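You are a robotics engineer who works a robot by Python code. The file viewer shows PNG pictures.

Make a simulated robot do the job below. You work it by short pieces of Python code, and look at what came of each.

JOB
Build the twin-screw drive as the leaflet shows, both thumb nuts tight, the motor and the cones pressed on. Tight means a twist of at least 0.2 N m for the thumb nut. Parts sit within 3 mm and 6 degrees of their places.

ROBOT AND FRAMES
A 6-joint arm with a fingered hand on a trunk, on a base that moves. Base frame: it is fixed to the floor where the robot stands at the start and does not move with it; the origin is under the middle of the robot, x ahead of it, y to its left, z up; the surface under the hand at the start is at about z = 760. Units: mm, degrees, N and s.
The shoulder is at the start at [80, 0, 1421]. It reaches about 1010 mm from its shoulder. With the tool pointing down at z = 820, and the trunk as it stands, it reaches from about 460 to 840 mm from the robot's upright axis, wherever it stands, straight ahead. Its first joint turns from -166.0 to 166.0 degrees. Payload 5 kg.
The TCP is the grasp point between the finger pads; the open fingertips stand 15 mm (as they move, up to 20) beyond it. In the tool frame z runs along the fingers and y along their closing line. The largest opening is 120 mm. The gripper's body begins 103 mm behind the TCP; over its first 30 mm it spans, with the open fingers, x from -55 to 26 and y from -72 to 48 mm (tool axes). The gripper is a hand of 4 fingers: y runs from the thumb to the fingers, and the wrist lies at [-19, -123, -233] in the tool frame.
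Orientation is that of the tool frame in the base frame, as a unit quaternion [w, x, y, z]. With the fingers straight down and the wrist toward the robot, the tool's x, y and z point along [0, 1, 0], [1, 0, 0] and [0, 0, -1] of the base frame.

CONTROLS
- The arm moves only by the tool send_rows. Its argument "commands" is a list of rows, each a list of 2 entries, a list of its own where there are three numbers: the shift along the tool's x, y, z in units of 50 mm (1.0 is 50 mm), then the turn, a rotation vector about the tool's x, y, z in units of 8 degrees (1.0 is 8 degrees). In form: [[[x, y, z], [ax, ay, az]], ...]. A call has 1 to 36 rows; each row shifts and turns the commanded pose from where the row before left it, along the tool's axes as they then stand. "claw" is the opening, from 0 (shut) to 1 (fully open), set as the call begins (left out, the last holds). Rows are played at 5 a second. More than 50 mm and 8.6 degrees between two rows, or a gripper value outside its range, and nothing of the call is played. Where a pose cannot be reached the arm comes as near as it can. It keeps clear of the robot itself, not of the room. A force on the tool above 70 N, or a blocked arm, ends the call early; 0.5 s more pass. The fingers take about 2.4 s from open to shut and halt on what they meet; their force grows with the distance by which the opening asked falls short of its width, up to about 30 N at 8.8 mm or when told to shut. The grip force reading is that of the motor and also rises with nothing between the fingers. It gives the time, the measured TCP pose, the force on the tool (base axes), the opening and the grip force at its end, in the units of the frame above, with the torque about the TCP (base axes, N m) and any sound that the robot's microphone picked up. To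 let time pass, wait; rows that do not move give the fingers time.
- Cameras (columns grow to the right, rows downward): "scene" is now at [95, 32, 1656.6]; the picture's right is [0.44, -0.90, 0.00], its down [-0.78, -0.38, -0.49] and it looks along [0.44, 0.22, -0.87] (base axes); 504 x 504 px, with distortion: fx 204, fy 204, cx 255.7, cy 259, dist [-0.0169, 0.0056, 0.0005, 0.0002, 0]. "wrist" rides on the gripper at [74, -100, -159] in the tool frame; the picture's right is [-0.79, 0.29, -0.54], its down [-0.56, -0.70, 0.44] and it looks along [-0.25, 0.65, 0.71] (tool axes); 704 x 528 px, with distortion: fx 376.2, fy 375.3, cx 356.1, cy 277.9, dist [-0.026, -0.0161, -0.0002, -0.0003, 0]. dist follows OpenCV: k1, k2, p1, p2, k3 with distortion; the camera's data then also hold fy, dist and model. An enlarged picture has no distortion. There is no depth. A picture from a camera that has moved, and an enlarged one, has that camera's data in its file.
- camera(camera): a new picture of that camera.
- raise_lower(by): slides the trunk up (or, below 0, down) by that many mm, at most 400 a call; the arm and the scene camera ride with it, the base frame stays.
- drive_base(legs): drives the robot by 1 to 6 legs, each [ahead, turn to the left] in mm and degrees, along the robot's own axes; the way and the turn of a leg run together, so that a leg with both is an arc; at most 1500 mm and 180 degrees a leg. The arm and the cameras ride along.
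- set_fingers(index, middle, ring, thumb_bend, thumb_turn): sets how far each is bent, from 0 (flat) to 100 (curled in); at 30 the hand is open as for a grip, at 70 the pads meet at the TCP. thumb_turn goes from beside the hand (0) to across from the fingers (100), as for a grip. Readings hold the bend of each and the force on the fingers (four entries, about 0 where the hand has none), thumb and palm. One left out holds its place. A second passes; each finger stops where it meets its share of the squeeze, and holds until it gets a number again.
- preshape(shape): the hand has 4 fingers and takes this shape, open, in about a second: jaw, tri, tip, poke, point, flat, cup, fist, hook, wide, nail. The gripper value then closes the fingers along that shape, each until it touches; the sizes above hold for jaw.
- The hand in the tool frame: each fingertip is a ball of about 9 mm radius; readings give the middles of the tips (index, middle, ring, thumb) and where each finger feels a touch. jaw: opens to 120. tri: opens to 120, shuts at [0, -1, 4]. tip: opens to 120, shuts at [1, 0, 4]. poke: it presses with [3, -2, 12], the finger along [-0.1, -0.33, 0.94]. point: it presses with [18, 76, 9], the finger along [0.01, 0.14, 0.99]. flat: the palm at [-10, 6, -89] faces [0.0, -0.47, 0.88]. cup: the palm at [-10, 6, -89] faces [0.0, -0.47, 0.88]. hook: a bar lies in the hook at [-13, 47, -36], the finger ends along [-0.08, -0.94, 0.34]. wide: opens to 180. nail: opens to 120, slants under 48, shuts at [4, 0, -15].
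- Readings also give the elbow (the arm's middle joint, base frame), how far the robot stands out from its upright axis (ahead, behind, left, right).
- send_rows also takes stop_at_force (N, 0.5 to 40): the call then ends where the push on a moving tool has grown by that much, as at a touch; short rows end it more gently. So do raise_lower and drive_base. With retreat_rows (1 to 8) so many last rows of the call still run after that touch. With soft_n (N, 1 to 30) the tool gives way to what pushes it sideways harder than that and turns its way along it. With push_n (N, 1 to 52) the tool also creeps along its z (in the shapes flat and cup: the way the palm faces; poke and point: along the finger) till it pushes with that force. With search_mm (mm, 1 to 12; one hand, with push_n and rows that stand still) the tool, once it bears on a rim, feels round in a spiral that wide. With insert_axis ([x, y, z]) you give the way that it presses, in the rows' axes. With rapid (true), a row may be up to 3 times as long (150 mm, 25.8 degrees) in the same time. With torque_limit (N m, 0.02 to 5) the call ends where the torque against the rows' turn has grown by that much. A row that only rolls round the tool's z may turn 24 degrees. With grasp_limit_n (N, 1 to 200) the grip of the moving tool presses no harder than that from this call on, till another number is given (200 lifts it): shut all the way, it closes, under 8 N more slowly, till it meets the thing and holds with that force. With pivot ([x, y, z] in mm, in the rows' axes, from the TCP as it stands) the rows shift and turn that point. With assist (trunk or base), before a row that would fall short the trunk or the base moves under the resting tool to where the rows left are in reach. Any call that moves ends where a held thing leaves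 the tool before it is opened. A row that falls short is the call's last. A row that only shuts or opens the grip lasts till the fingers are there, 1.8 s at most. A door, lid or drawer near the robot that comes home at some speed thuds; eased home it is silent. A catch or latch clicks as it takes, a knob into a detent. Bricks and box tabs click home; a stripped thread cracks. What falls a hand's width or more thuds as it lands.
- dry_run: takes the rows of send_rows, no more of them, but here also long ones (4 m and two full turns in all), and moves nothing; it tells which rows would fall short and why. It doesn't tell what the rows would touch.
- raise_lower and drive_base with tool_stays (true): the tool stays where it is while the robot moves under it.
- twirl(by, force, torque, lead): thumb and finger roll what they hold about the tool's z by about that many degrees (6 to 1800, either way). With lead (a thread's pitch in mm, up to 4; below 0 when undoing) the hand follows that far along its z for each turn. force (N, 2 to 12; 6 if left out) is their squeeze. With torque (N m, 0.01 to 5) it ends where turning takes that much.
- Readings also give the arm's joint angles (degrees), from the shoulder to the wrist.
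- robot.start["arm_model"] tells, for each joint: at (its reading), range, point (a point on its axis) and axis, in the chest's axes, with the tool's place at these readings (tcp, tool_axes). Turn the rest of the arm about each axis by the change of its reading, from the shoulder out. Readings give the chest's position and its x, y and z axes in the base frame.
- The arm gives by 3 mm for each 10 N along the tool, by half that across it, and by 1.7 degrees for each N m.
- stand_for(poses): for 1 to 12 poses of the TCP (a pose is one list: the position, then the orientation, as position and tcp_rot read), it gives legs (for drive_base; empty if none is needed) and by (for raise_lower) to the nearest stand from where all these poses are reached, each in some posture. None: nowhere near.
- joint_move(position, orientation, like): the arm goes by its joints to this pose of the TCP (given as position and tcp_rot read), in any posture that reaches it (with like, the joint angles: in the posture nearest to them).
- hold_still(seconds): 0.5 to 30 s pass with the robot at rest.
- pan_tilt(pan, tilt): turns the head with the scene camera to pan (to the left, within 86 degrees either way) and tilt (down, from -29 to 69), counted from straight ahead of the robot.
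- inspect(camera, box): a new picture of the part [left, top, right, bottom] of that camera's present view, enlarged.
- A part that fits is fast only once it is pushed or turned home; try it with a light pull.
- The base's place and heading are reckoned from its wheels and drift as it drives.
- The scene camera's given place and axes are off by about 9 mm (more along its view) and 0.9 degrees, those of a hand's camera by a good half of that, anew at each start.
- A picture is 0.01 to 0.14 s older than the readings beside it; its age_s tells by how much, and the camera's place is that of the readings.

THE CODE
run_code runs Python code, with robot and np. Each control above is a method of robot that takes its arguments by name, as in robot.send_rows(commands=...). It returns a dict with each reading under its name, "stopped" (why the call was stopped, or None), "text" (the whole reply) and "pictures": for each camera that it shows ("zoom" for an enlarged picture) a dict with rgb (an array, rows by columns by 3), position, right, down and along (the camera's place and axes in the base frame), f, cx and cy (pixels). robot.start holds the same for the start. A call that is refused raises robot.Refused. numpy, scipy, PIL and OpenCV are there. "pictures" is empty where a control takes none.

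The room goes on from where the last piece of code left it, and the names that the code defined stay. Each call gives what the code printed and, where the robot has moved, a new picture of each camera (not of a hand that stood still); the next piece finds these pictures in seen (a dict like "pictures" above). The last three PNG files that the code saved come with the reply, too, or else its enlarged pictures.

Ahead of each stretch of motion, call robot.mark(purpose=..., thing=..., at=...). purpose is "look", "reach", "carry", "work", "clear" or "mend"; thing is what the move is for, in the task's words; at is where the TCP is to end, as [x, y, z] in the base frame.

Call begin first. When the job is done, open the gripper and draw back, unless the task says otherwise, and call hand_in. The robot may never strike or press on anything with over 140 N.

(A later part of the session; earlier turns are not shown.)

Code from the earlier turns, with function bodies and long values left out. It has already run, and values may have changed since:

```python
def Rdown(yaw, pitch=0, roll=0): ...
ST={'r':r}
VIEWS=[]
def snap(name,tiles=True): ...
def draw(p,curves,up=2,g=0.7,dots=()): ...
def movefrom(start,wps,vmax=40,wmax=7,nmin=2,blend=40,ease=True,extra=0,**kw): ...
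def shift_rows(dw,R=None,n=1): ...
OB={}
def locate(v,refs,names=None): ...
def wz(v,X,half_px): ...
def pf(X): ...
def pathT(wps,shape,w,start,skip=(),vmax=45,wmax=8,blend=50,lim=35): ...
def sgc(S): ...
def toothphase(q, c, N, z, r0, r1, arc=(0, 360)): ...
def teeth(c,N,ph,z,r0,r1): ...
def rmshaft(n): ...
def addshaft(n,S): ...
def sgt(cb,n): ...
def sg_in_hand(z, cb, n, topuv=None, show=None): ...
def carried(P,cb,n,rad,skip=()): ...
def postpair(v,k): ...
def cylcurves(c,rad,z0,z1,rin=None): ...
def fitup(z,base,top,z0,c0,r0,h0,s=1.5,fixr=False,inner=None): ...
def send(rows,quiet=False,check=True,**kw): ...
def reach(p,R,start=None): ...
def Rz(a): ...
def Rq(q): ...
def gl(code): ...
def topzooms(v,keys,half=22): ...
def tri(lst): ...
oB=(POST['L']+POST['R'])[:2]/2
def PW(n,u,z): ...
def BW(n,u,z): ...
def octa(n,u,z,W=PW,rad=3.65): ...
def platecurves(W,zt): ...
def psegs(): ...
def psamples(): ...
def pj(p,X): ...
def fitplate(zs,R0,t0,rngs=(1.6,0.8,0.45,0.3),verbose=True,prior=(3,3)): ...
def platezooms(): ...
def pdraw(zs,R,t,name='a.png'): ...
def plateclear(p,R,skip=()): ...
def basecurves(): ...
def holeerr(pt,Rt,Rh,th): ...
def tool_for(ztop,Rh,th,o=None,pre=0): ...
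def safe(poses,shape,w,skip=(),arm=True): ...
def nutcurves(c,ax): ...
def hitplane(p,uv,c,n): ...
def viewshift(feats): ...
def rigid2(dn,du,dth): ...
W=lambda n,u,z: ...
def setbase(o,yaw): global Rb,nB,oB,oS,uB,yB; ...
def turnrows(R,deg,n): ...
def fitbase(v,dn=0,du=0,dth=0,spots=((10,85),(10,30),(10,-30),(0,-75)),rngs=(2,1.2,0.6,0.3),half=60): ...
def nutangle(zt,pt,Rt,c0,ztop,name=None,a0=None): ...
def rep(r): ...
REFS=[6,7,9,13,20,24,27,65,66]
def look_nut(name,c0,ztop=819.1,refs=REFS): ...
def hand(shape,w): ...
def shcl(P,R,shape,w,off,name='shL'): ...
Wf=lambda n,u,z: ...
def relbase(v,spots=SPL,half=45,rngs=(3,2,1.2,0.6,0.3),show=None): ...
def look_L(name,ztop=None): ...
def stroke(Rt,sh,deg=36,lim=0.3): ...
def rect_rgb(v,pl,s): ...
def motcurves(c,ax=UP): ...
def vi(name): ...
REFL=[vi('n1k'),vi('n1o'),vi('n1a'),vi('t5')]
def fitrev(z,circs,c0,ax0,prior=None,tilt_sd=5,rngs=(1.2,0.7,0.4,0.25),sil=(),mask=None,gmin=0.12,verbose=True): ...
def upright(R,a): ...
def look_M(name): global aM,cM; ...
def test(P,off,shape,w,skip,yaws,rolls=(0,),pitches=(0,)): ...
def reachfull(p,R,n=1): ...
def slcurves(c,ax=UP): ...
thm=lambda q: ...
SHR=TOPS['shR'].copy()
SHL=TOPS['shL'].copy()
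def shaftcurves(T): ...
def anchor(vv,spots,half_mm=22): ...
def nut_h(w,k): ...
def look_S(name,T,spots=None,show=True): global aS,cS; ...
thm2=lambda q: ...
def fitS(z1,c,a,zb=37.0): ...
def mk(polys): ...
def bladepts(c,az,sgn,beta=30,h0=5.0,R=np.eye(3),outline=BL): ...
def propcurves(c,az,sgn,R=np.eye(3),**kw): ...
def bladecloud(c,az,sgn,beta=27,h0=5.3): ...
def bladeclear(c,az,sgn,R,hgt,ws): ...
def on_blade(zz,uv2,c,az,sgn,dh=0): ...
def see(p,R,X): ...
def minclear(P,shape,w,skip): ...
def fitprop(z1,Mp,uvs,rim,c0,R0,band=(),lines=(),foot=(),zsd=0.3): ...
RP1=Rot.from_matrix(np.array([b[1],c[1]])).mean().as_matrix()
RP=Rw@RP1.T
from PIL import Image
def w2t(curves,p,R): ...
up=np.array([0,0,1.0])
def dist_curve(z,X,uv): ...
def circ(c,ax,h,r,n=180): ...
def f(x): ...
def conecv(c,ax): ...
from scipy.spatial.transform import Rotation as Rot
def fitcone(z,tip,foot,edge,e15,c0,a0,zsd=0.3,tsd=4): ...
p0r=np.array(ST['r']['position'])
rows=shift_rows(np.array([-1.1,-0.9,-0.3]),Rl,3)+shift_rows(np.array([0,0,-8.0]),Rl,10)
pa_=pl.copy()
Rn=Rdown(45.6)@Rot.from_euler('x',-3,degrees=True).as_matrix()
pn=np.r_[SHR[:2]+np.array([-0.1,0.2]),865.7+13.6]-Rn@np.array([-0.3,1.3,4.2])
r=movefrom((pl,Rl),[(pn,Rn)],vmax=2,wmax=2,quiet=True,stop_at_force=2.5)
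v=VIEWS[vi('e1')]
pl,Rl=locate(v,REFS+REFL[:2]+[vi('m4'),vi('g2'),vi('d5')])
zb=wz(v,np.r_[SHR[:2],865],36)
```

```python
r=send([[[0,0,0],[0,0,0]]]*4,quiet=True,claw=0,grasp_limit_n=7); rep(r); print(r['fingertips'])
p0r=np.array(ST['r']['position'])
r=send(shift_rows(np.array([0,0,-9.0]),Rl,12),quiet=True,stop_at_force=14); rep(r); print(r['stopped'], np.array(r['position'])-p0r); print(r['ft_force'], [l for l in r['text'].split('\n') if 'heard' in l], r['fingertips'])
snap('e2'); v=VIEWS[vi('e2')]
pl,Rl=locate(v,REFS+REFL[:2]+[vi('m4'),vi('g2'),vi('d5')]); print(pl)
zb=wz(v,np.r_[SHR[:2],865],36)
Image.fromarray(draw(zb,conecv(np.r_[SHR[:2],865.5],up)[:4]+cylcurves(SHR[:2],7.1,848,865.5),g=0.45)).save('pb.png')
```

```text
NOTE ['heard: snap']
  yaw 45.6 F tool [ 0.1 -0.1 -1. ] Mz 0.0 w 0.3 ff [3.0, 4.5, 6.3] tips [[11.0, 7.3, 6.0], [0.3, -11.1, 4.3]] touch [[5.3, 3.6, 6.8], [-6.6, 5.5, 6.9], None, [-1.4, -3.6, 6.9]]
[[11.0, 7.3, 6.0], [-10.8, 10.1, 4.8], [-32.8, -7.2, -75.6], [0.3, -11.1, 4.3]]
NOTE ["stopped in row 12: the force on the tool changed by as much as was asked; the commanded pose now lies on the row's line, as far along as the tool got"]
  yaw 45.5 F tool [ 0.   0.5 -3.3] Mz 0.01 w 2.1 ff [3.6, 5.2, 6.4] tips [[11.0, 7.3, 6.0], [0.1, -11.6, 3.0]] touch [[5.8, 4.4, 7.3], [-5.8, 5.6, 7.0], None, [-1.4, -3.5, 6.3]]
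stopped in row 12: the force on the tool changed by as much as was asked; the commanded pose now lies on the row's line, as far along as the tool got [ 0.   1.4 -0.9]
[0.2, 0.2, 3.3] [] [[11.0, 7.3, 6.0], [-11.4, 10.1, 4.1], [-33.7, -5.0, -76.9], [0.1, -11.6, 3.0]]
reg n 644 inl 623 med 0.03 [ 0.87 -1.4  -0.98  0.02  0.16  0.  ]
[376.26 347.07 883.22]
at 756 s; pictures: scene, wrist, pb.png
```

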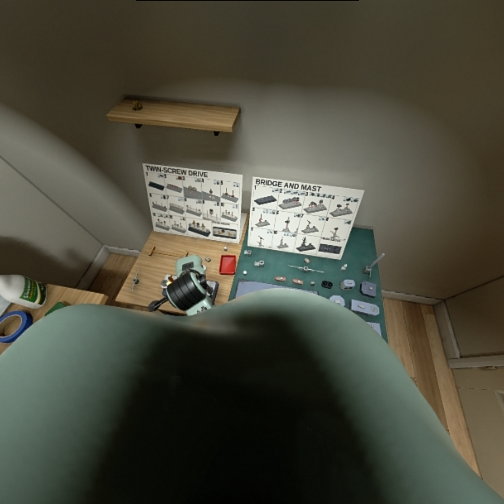

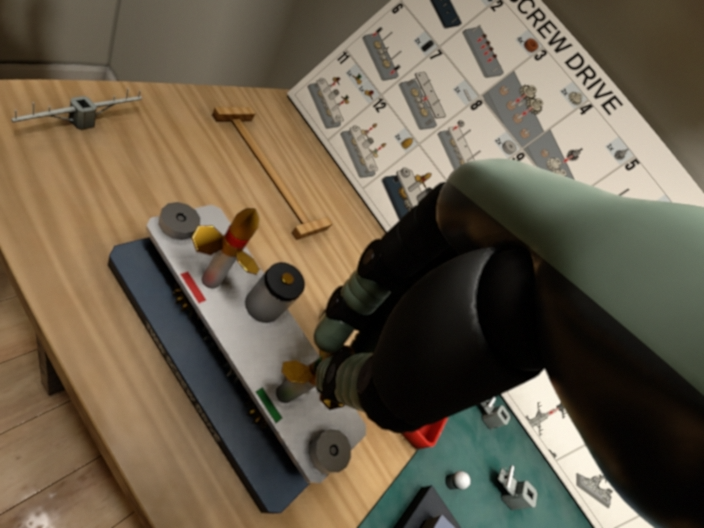

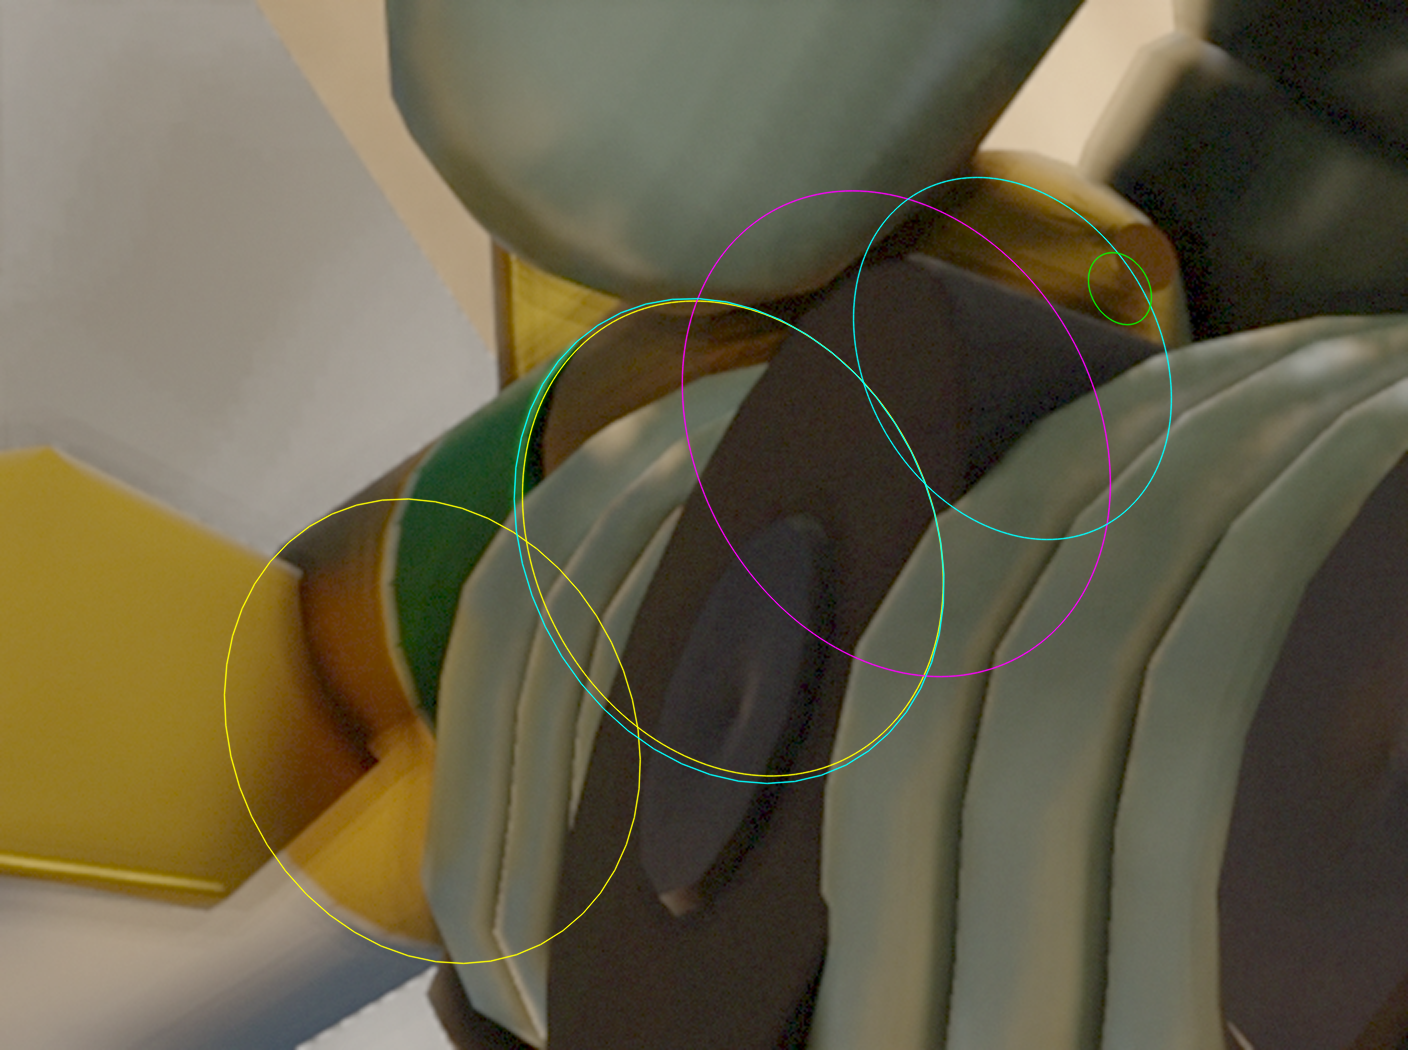

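```python
robot.mark(purpose='clear',thing='second cone',at=[430.,330.,912.])
r=send([[[0,0,0],[0,0,0]]]*4,quiet=True,claw=26/120); rep(r); print(r['stopped'], r['ft_force'],[l for l in r['text'].split('\n') if 'heard' in l])
snap('e3'); v=VIEWS[vi('e3')]
pl,Rl=locate(v,REFS+REFL[:2]+[vi('m4'),vi('g2'),vi('d5')]); print(pl)
zb=wz(v,np.r_[SHR[:2],865],36)
Image.fromarray(draw(zb,conecv(np.r_[SHR[:2],865.5],up)[:4]+cylcurves(SHR[:2],7.1,848,865.5),g=0.45)).save('pb.png')
za=wz(v,np.r_[SHL[:2],860],36)
Image.fromarray(draw(za,conecv(np.r_[SHL[:2],865.5],up)[:4]+cylcurves(SHL[:2],7.1,848,865.5),g=0.55)).save('pa.png')
```

```text
yaw 45.6 F tool [-0.1 -0.1 -1.4] Mz 0.0 w 25.7 ff [0.1, 0.1, 0.1] tips [[10.9, 22.8, 5.3], [-0.5, -23.5, 3.5]] touch None
None [0.1, 0.0, -0.5] []
reg n 646 inl 620 med 0.03 [ 0.29 -0.22 -1.38  0.06  0.08  0.03]
[376.65 346.18 881.94]
at 758 s; pictures: scene, wrist, pb.png, pa.png
```

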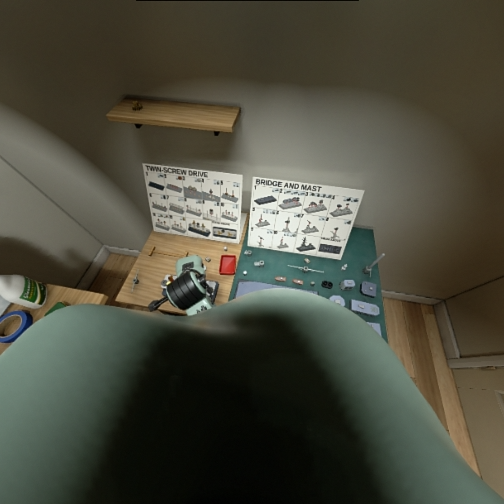

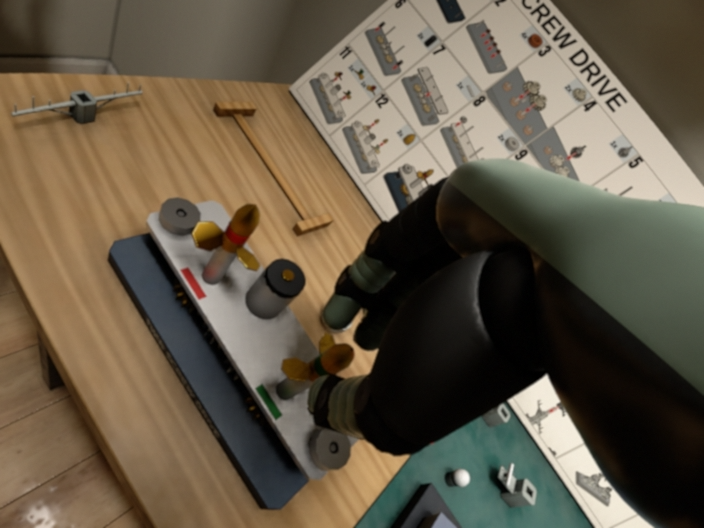

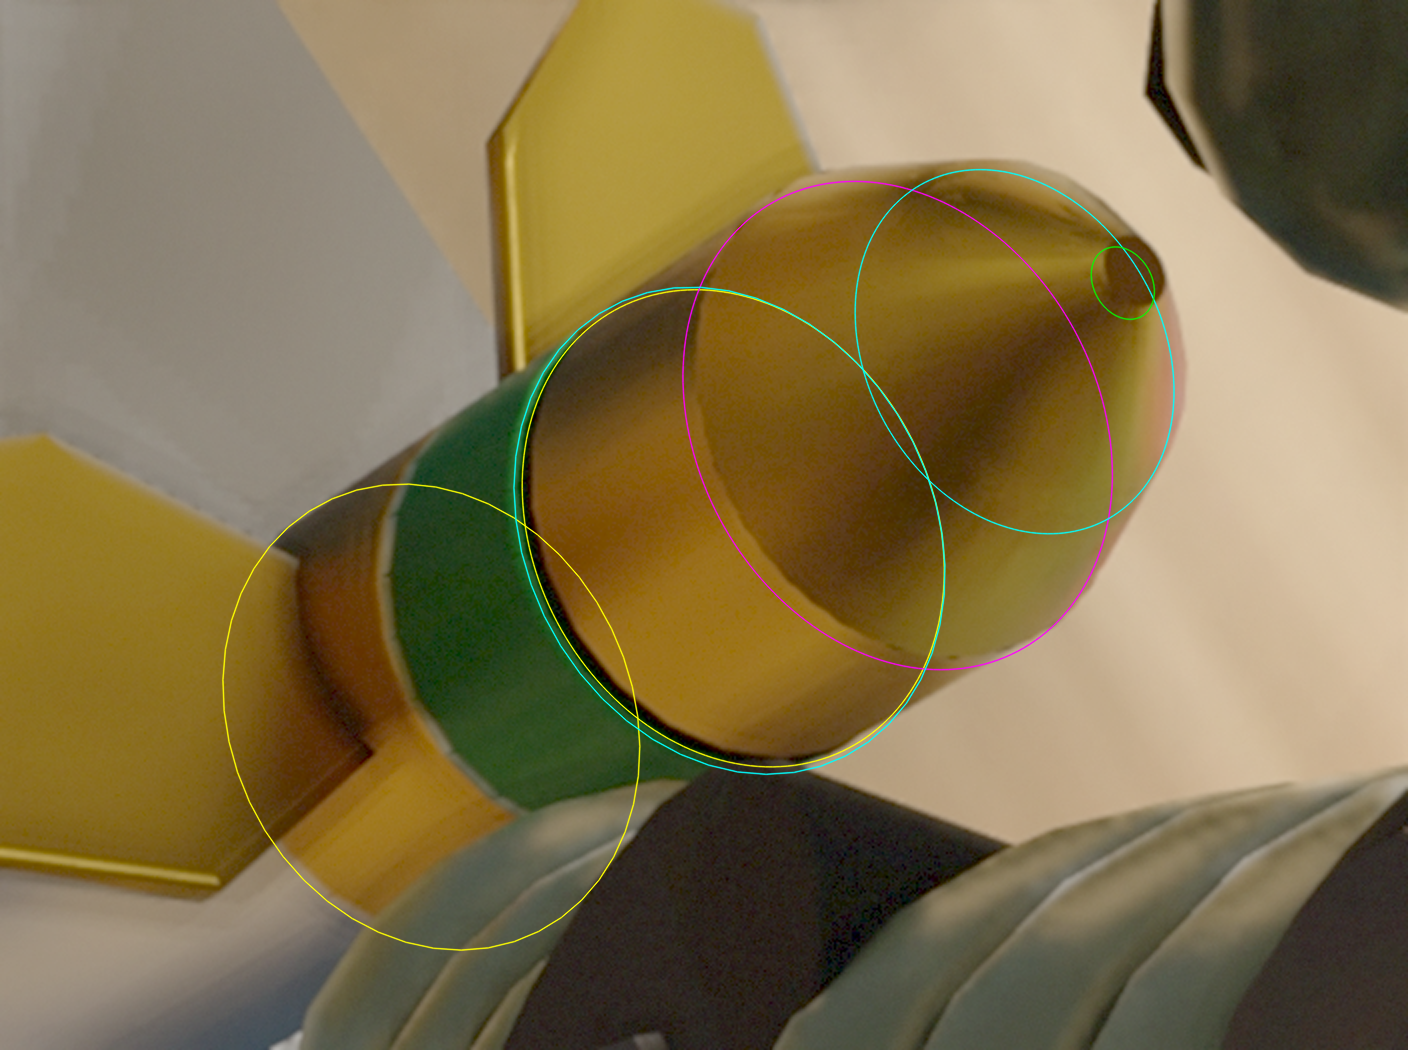

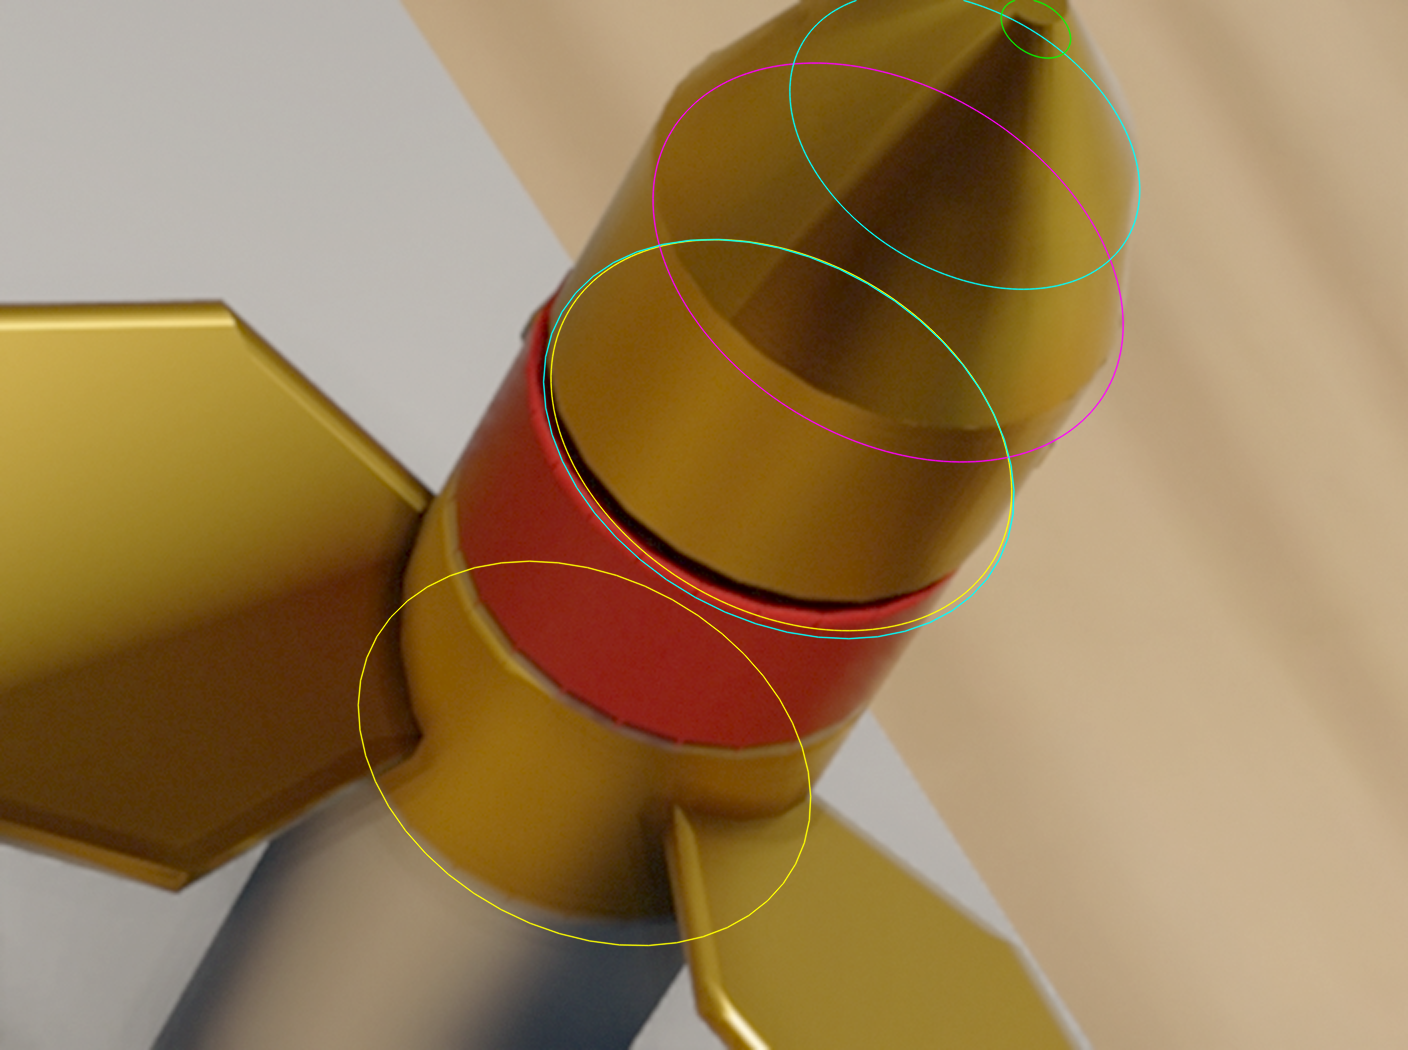

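```python
OB['coneR']=('c',SHR[:2].copy(),7,880,865); OB['coneRt']=('c',SHR[:2].copy(),4,886.5,865)
wps=[(pl+np.array([0,0,27.]),Rl),(np.array([415,352,945.]),Rl),(np.array([452,365,1000.]),Rl)]
for w in (26,120):
    P=pathT(wps,'tri',w,(pl,Rl),skip=(),vmax=25,blend=15,lim=200)
```

```text
0 [377. 346. 882.] [('coneR', 7.1, 30), ('propRb', 9.5, 15)] q=[-70.  -7. 143. -15. -98.  17.] err=0
1 [377. 346. 891.] [('coneR', 8.7, 15), ('coneRt', 10.2, 30)] q=[ -70.   -6.  144.  -16. -100.   16.] err=0
2 [380. 347. 909.] [('coneRt', 15.6, 15), ('coneR', 18.9, 15)] q=[ -69.   -4.  146.  -15. -104.   15.] err=0
3 [395. 349. 926.] [('coneRt', 26.8, 15), ('coneR', 32.4, 15)] q=[ -66.   -0.  146.  -14. -108.   12.] err=0
4 [412. 352. 943.] [('coneRt', 44.6, 15), ('coneR', 50.0, 15)] q=[ -63.    4.  146.  -12. -111.    9.] err=0
5 [426. 356. 961.] [('coneRt', 66.0, 15), ('coneR', 71.0, 15)] q=[ -61.    8.  145.  -11. -114.    7.] err=0
6 [439. 360. 981.] [('coneRt', 88.6, 15), ('coneR', 93.4, 15)] q=[ -59.   10.  145.  -10. -115.    6.] err=6
7 [448. 363. 994.] [('coneRt', 103.9, 15), ('table', 106.4, 104)] q=[ -58.   12.  145.   -9. -115.    5.] err=11
8 [ 452.  365. 1000.] [('table', 105.9, 104), ('bdeck', 106.5, 104)] q=[ -58.   13.  145.   -9. -115.    5.] err=14
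rows 8 max dq 4.0
0 [377. 346. 882.] [('motor', 29.9, 0), ('propRb', 39.9, 15)] q=[-70.  -7. 143. -15. -98.  17.] err=0
1 [377. 346. 891.] [('motor', 38.3, 0), ('propRb', 44.0, 15)] q=[ -70.   -6.  144.  -16. -100.   16.] err=0
2 [380. 347. 909.] [('propRb', 52.9, 15), ('motor', 55.7, 0)] q=[ -69.   -4.  146.  -15. -104.   15.] err=0
3 [395. 349. 926.] [('coneRt', 53.0, 15), ('coneR', 54.2, 15)] q=[ -66.   -0.  146.  -14. -108.   12.] err=0
4 [412. 352. 943.] [('coneRt', 56.1, 15), ('coneR', 59.3, 15)] q=[ -63.    4.  146.  -12. -111.    9.] err=0
5 [426. 356. 961.] [('coneRt', 67.6, 15), ('coneR', 72.1, 15)] q=[ -61.    8.  145.  -11. -114.    7.] err=0
6 [439. 360. 981.] [('coneRt', 84.1, 15), ('coneR', 89.2, 15)] q=[ -59.   10.  145.  -10. -115.    6.] err=6
7 [448. 363. 994.] [('coneRt', 96.5, 15), ('coneR', 101.8, 15)] q=[ -58.   12.  145.   -9. -115.    5.] err=11
8 [ 452.  365. 1000.] [('coneRt', 103.0, 15), ('table', 105.9, 104)] q=[ -58.   13.  145.   -9. -115.    5.] err=14
rows 8 max dq 4.0
at 758 s; pictures: none, as the robot has not moved
```

```python
robot.mark(purpose='clear',thing='twin-screw drive',at=[float(pl[0]),float(pl[1]),float(pl[2]+25+120)])
r=send(shift_rows(np.array([0,0,25.]),Rl,4),quiet=True,claw=1.0); rep(r); print(r['stopped'])
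r=robot.raise_lower(by=120); ST['r']=r; print(r['stopped'], r['position'], r['grip_width'], r['ft_force'], [l for l in r['text'].split('\n') if 'heard' in l])
snap('f1'); v=VIEWS[vi('f1')]
pl,Rl=locate(v,REFS+REFL[:2]+[vi('m4'),vi('g2'),vi('d5')]); print(pl)
za=wz(v,np.r_[oB[:2],820],125)
Image.fromarray(draw(za,[],g=0.7)).save('pa.png')
```

```text
yaw 45.6 F tool [ 0.4  0.1 -0.8] Mz 0.01 w 91.7 ff [0.0, 0.1, 0.1] tips [[10.5, 53.6, 4.8], [-0.4, -55.0, 3.9]] touch None
None
None [376.6, 347.4, 1025.5] 112.0 [0.2, 0.9, -0.4] []
reg n 629 inl 605 med 0.04 [-0.84 -1.42 -1.11  0.26  0.08  0.01]
[ 375.72  346.   1025.96]
at 765 s; pictures: scene, wrist, pa.png
```

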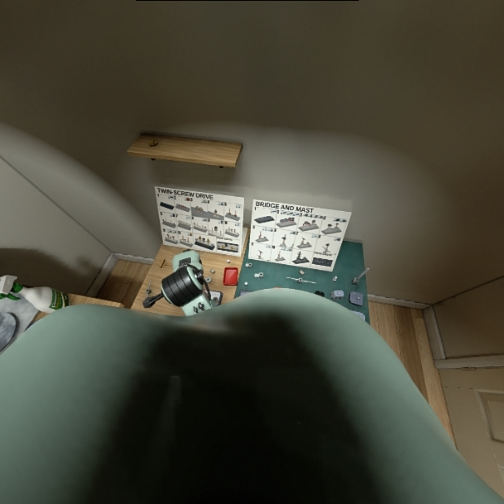

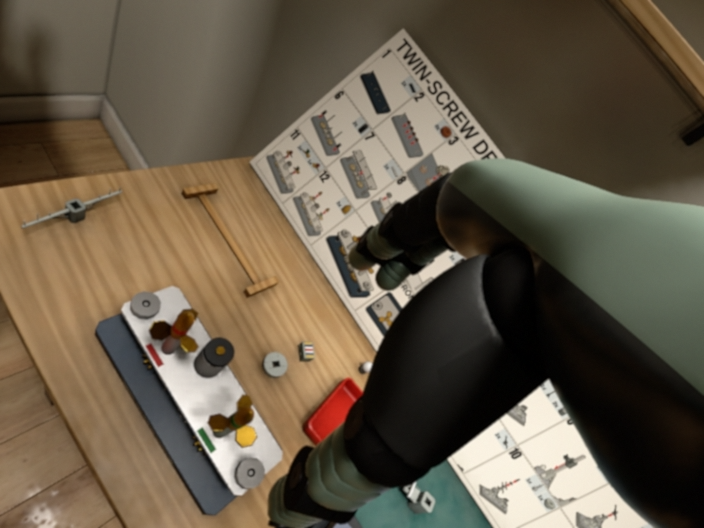

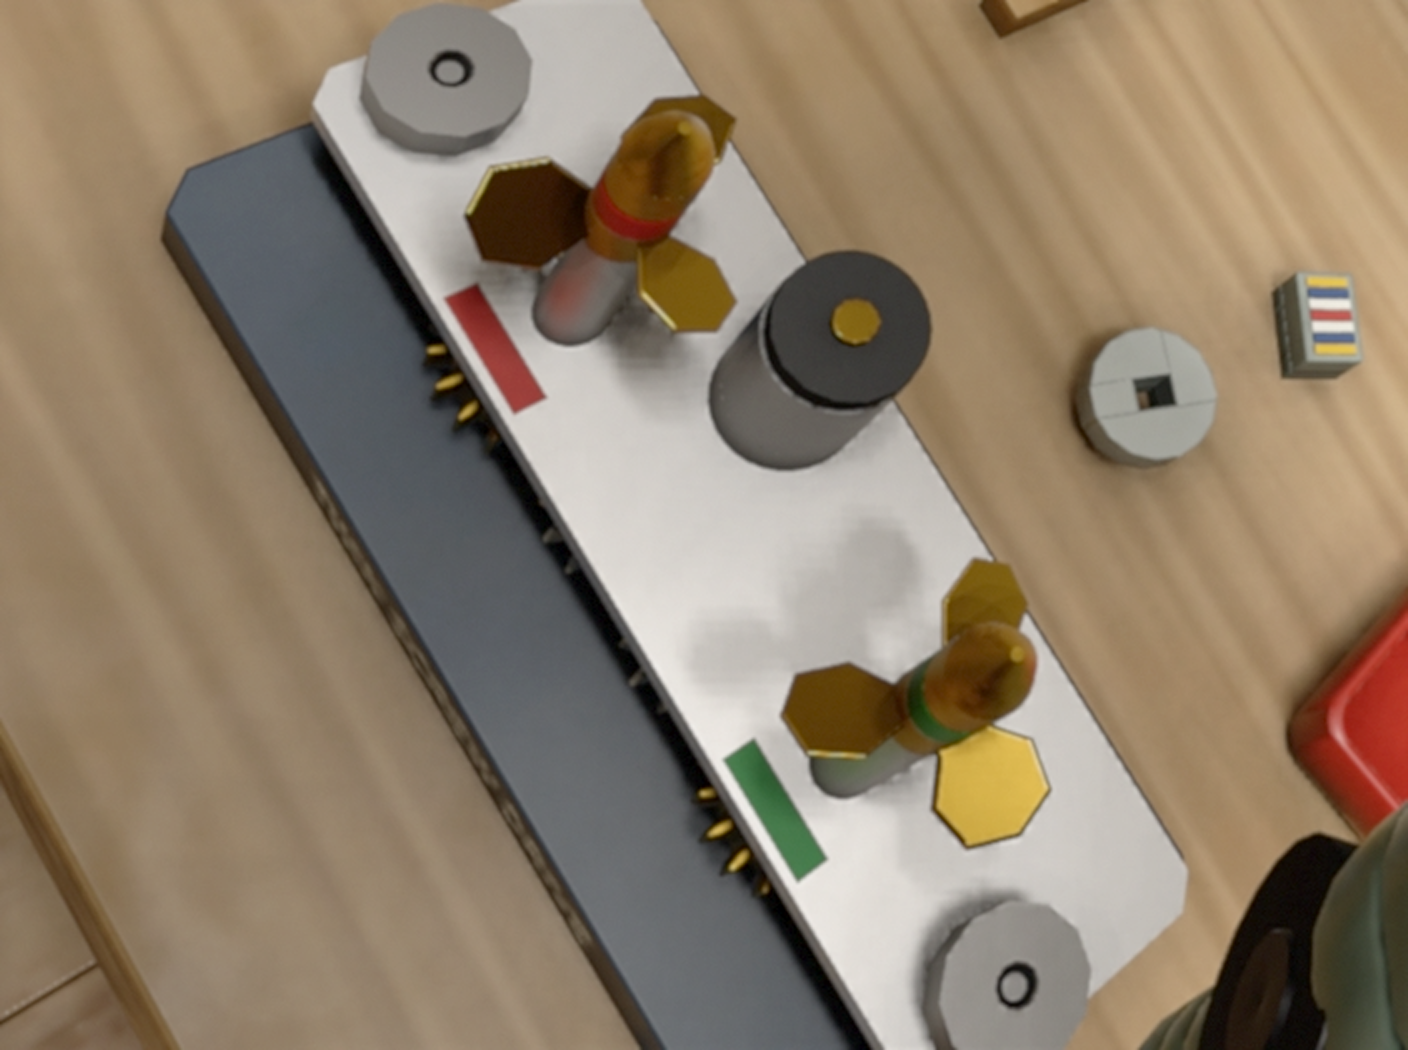

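```python
def nutcv(c,az):
    t=np.radians(az+30*np.arange(13)); return [(np.c_[c[0]+12.8*np.cos(t),c[1]+12.8*np.sin(t),np.full(13,819.2)],(0,255,255))]
ims=[]
for k,az in (('nutL',29),('nutR',19)):
    c=OB[k][1]; z=wz(v,np.r_[c,815],24); ims.append(draw(z,nutcv(c,az),up=1,g=0.7))
for S in (SHL,SHR):
    z=wz(v,np.r_[S[:2],865],26); ims.append(draw(z,conecv(np.r_[S[:2],866.1],up)[:4],up=1,g=0.6))
z=wz(v,np.r_[OB['motor'][1],828],36); ims.append(draw(z,cylcurves(OB['motor'][1],14,806.4,847.3),up=1,g=0.6))
W=max(i.shape[1] for i in ims); H=max(i.shape[0] for i in ims)
M=np.zeros((H*3,W*2,3),np.uint8)
for n,i in enumerate(ims): M[(n//2)*H:(n//2)*H+i.shape[0],(n%2)*W:(n%2)*W+i.shape[1]]=i
Image.fromarray(M).save('pa.png')
s1=robot.inspect(camera='scene',box=[235,190,385,340])['pictures']['zoom']['rgb']
s2=robot.inspect(camera='scene',box=[115,120,255,320])['pictures']['zoom']['rgb']
Image.fromarray(s1).resize((s1.shape[1]*2,s1.shape[0]*2),Image.BICUBIC).save('pb.png')
Image.fromarray(s2).resize((s2.shape[1]*2,s2.shape[0]*2),Image.BICUBIC).save('pc.png')
```

```text
at 770 s; pictures: pa.png, pb.png, pc.png
```

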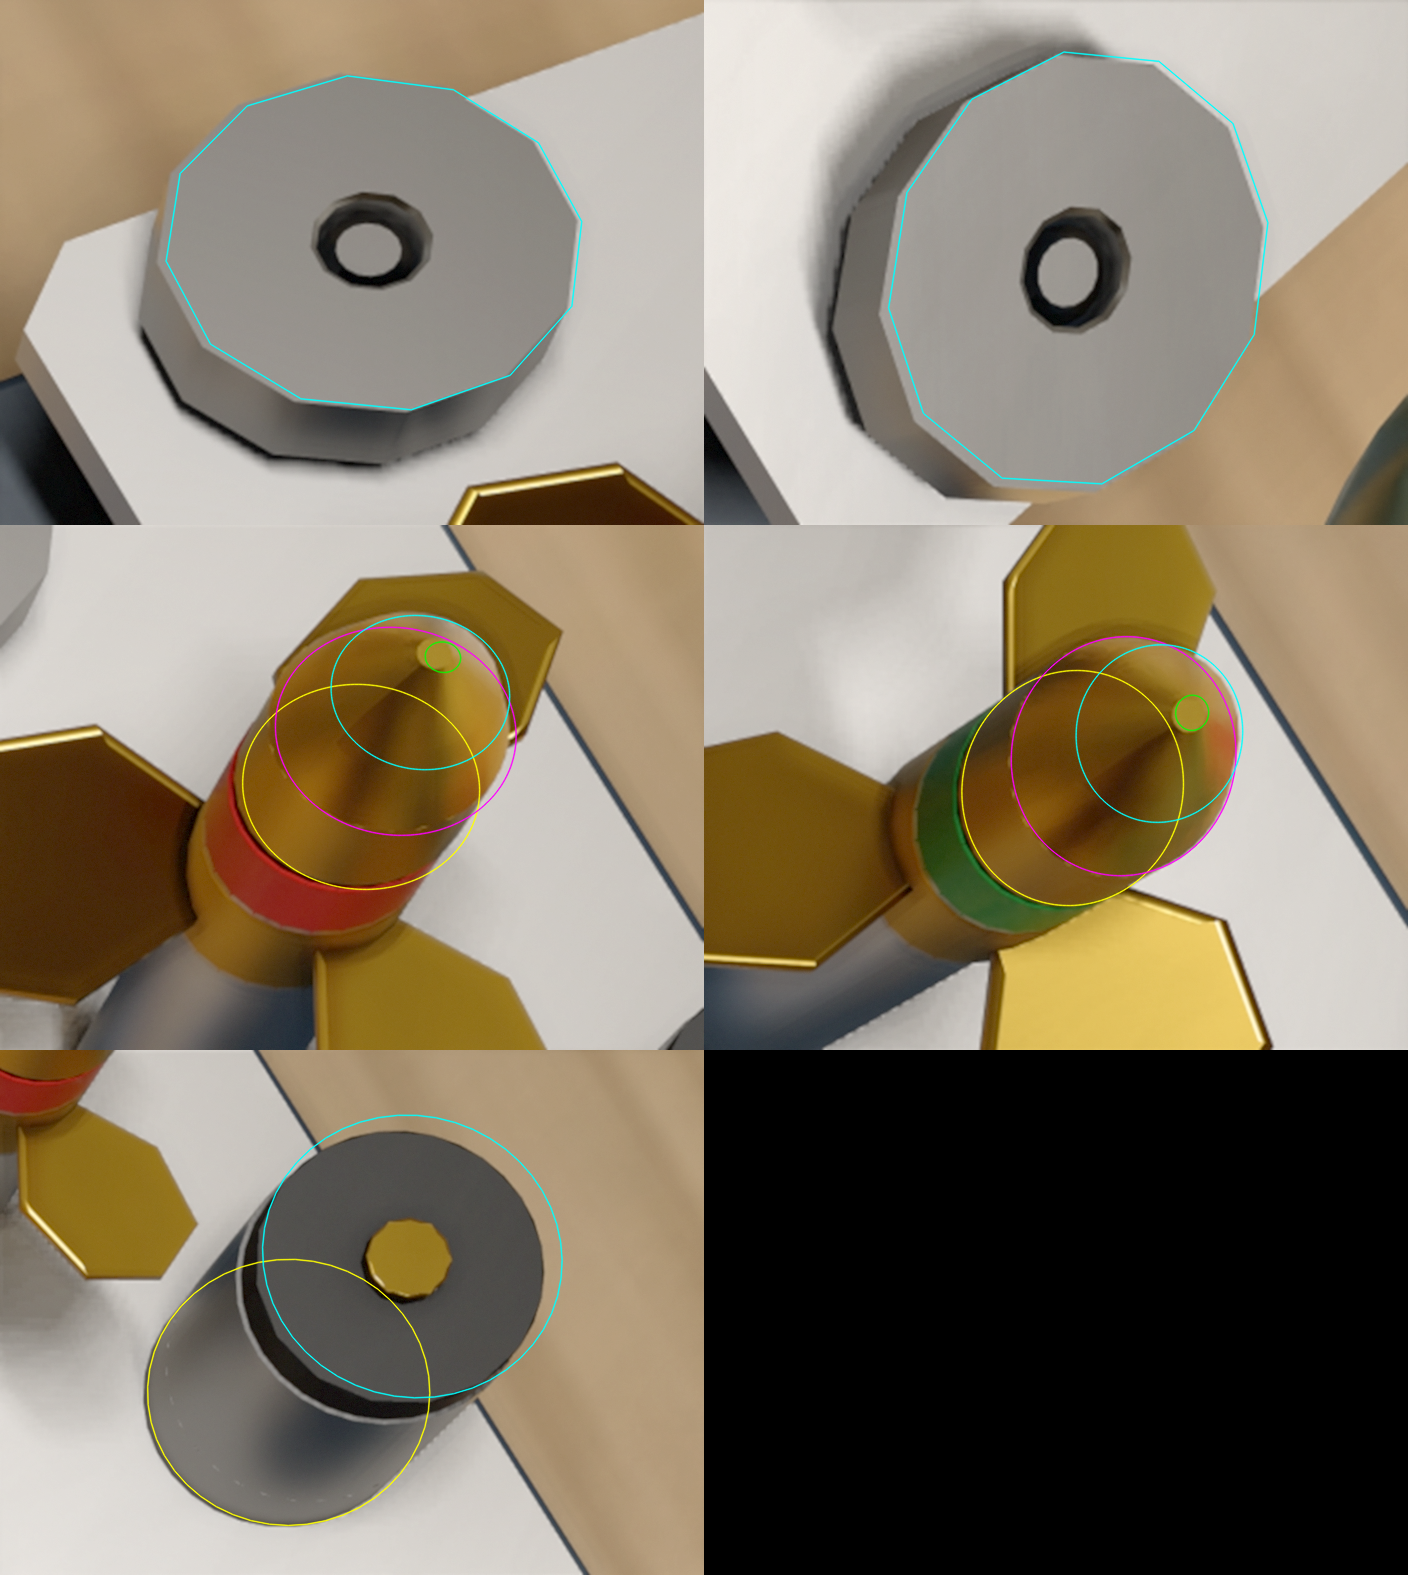

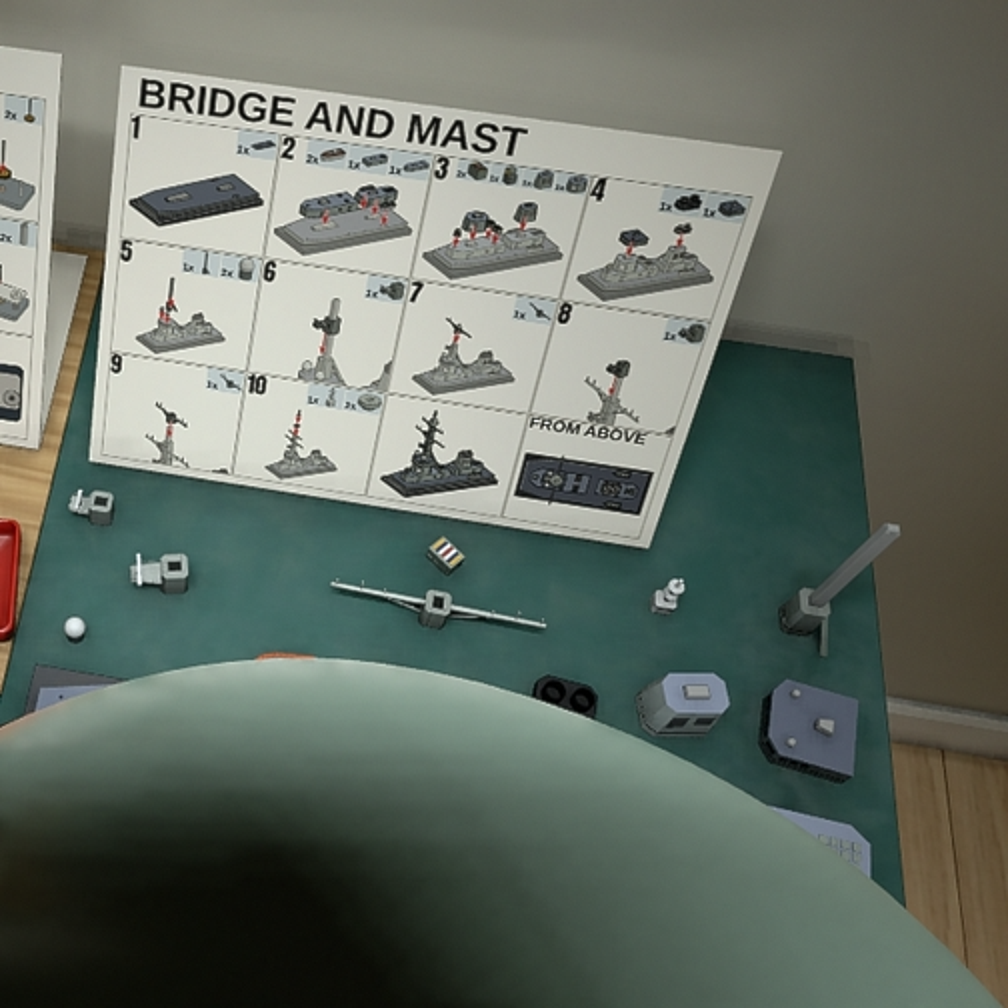

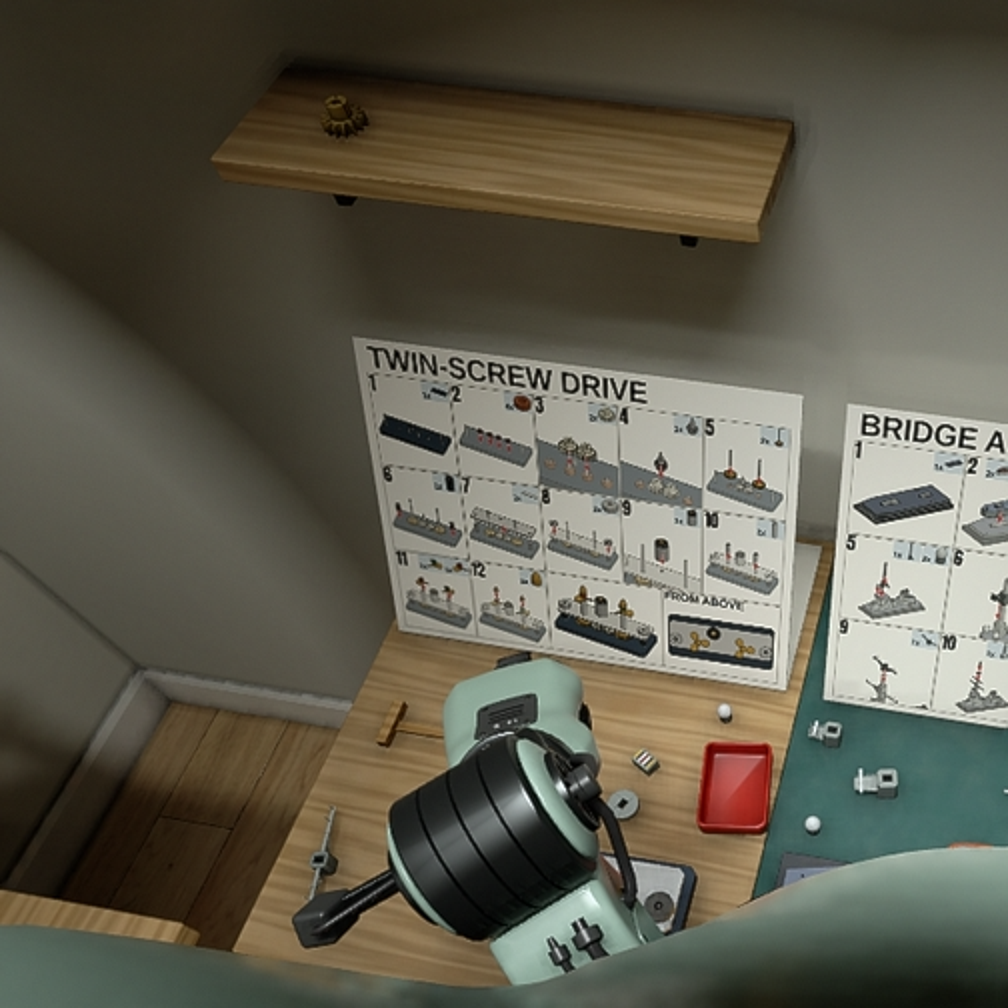

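```python
Rw=RP@RP1; azd=np.degrees(np.arctan2(Rw[1,0],Rw[0,0])); print('wanted az',azd)
ims=[]
for S,sg in ((SHL,-1),(SHR,1)):
    z=wz(v,np.r_[S[:2],855],48); ims.append(draw(z,propcurves(np.r_[S[:2],848],azd,sg),up=2,g=0.6))
Image.fromarray(ims[0]).save('pa.png'); Image.fromarray(ims[1]).save('pb.png')
s=robot.inspect(camera='scene',box=[218,228,244,254])['pictures']['zoom']['rgb']
Image.fromarray(s).save('pc.png')
```

```text
wanted az 46.96999999999999
at 774 s; pictures: pa.png, pb.png, pc.png
```

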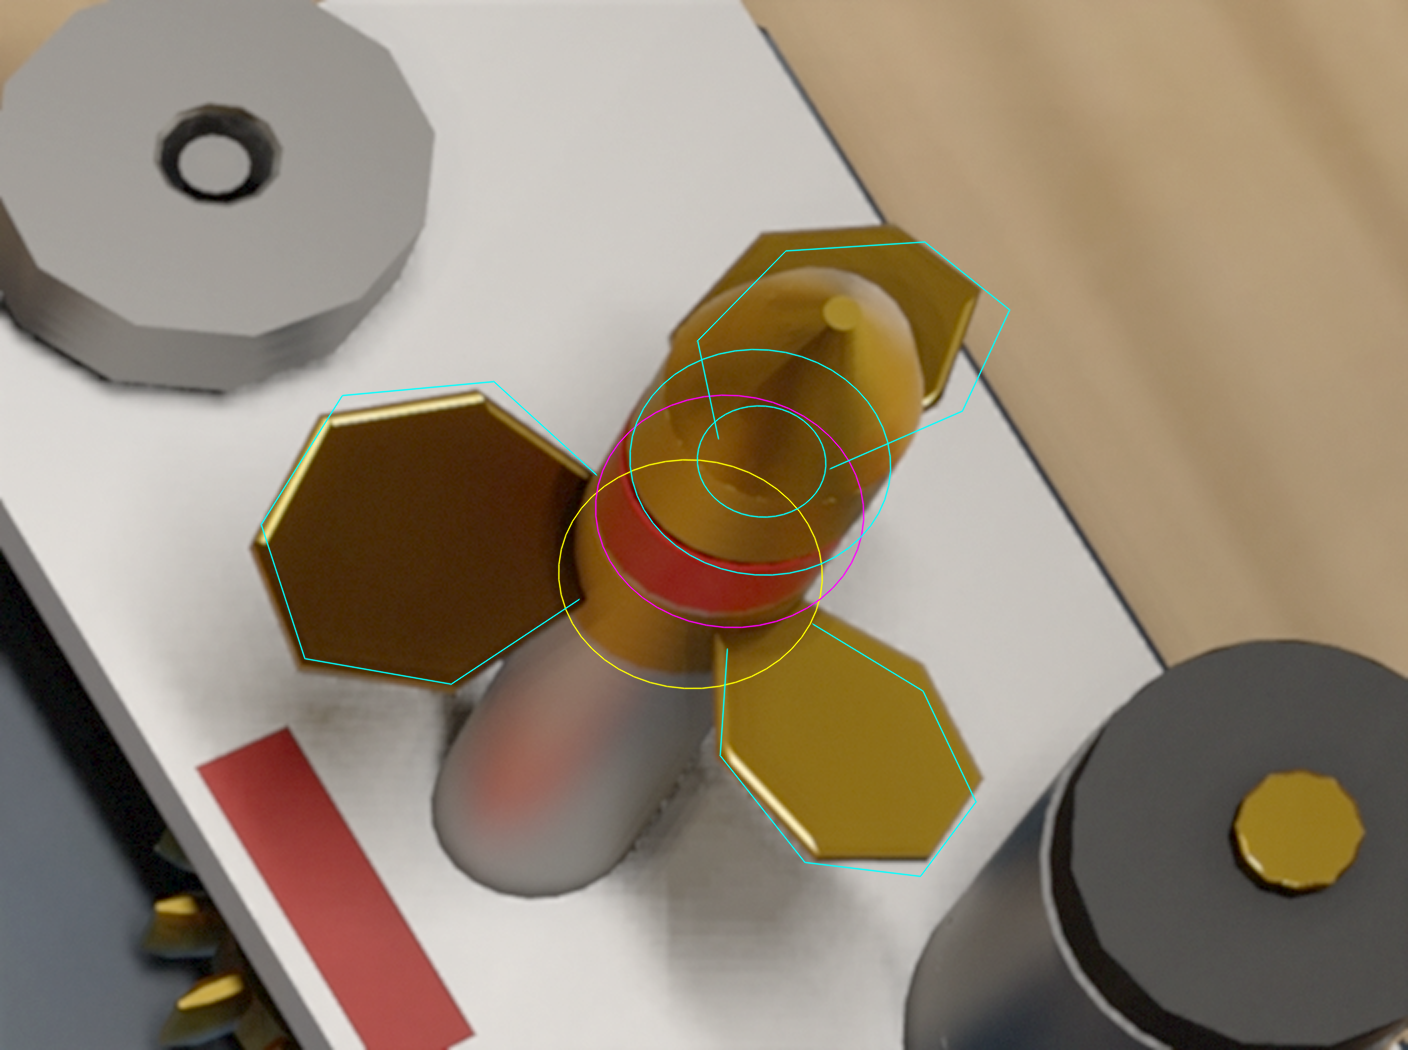

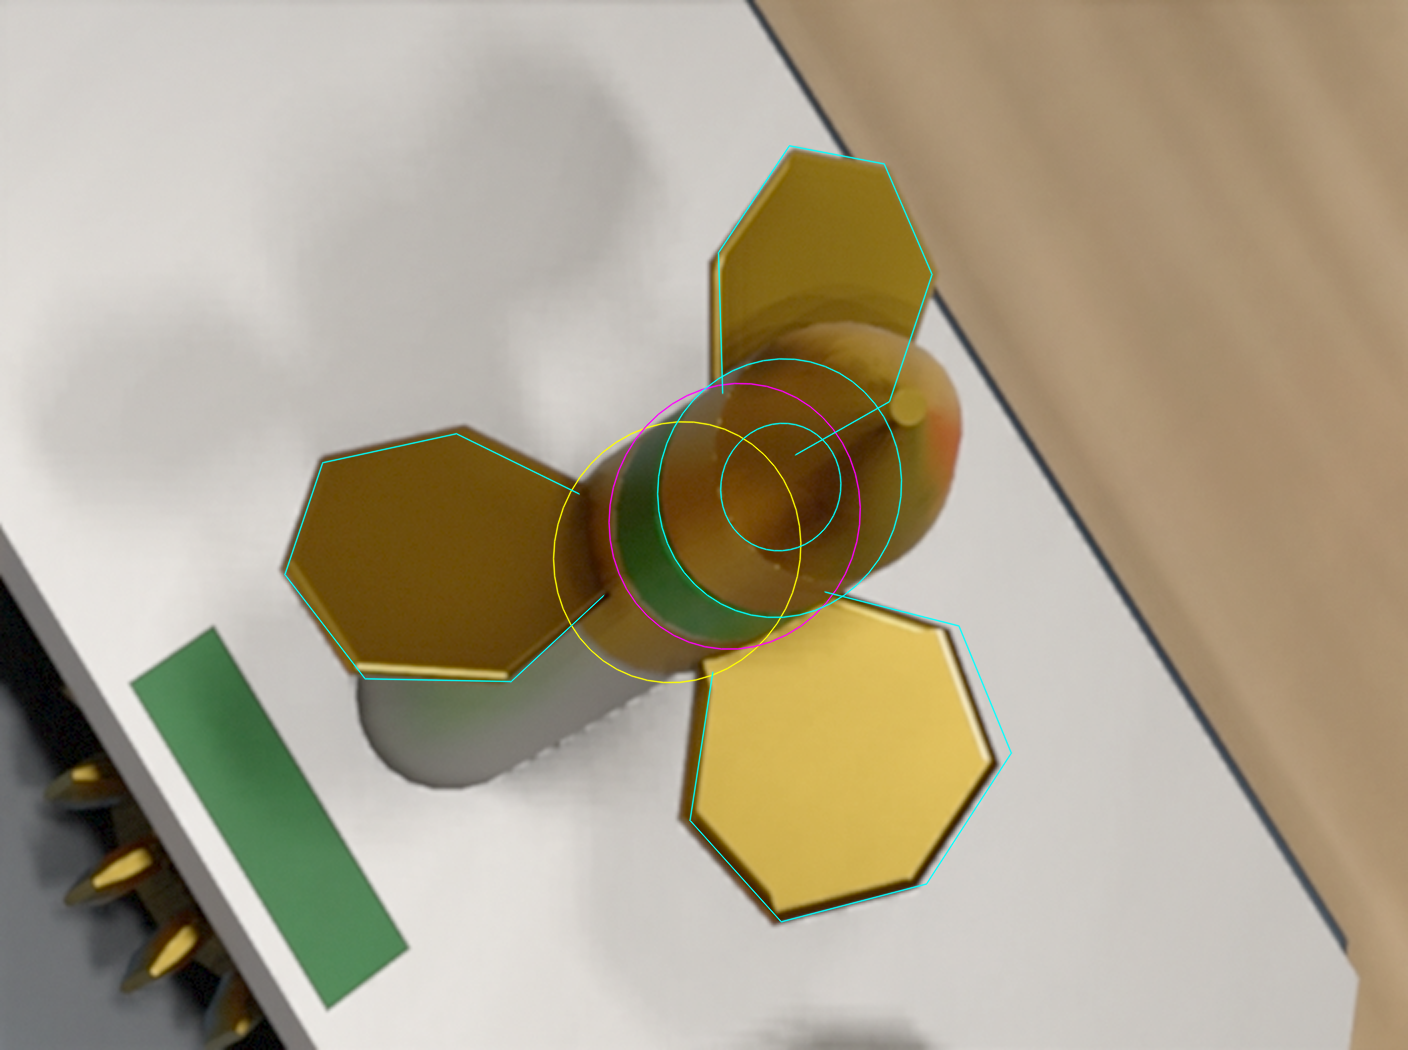

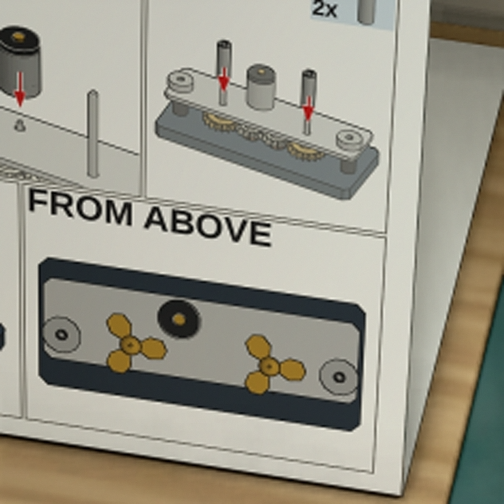

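Request:
hand_in()

```text
Handed in.
```

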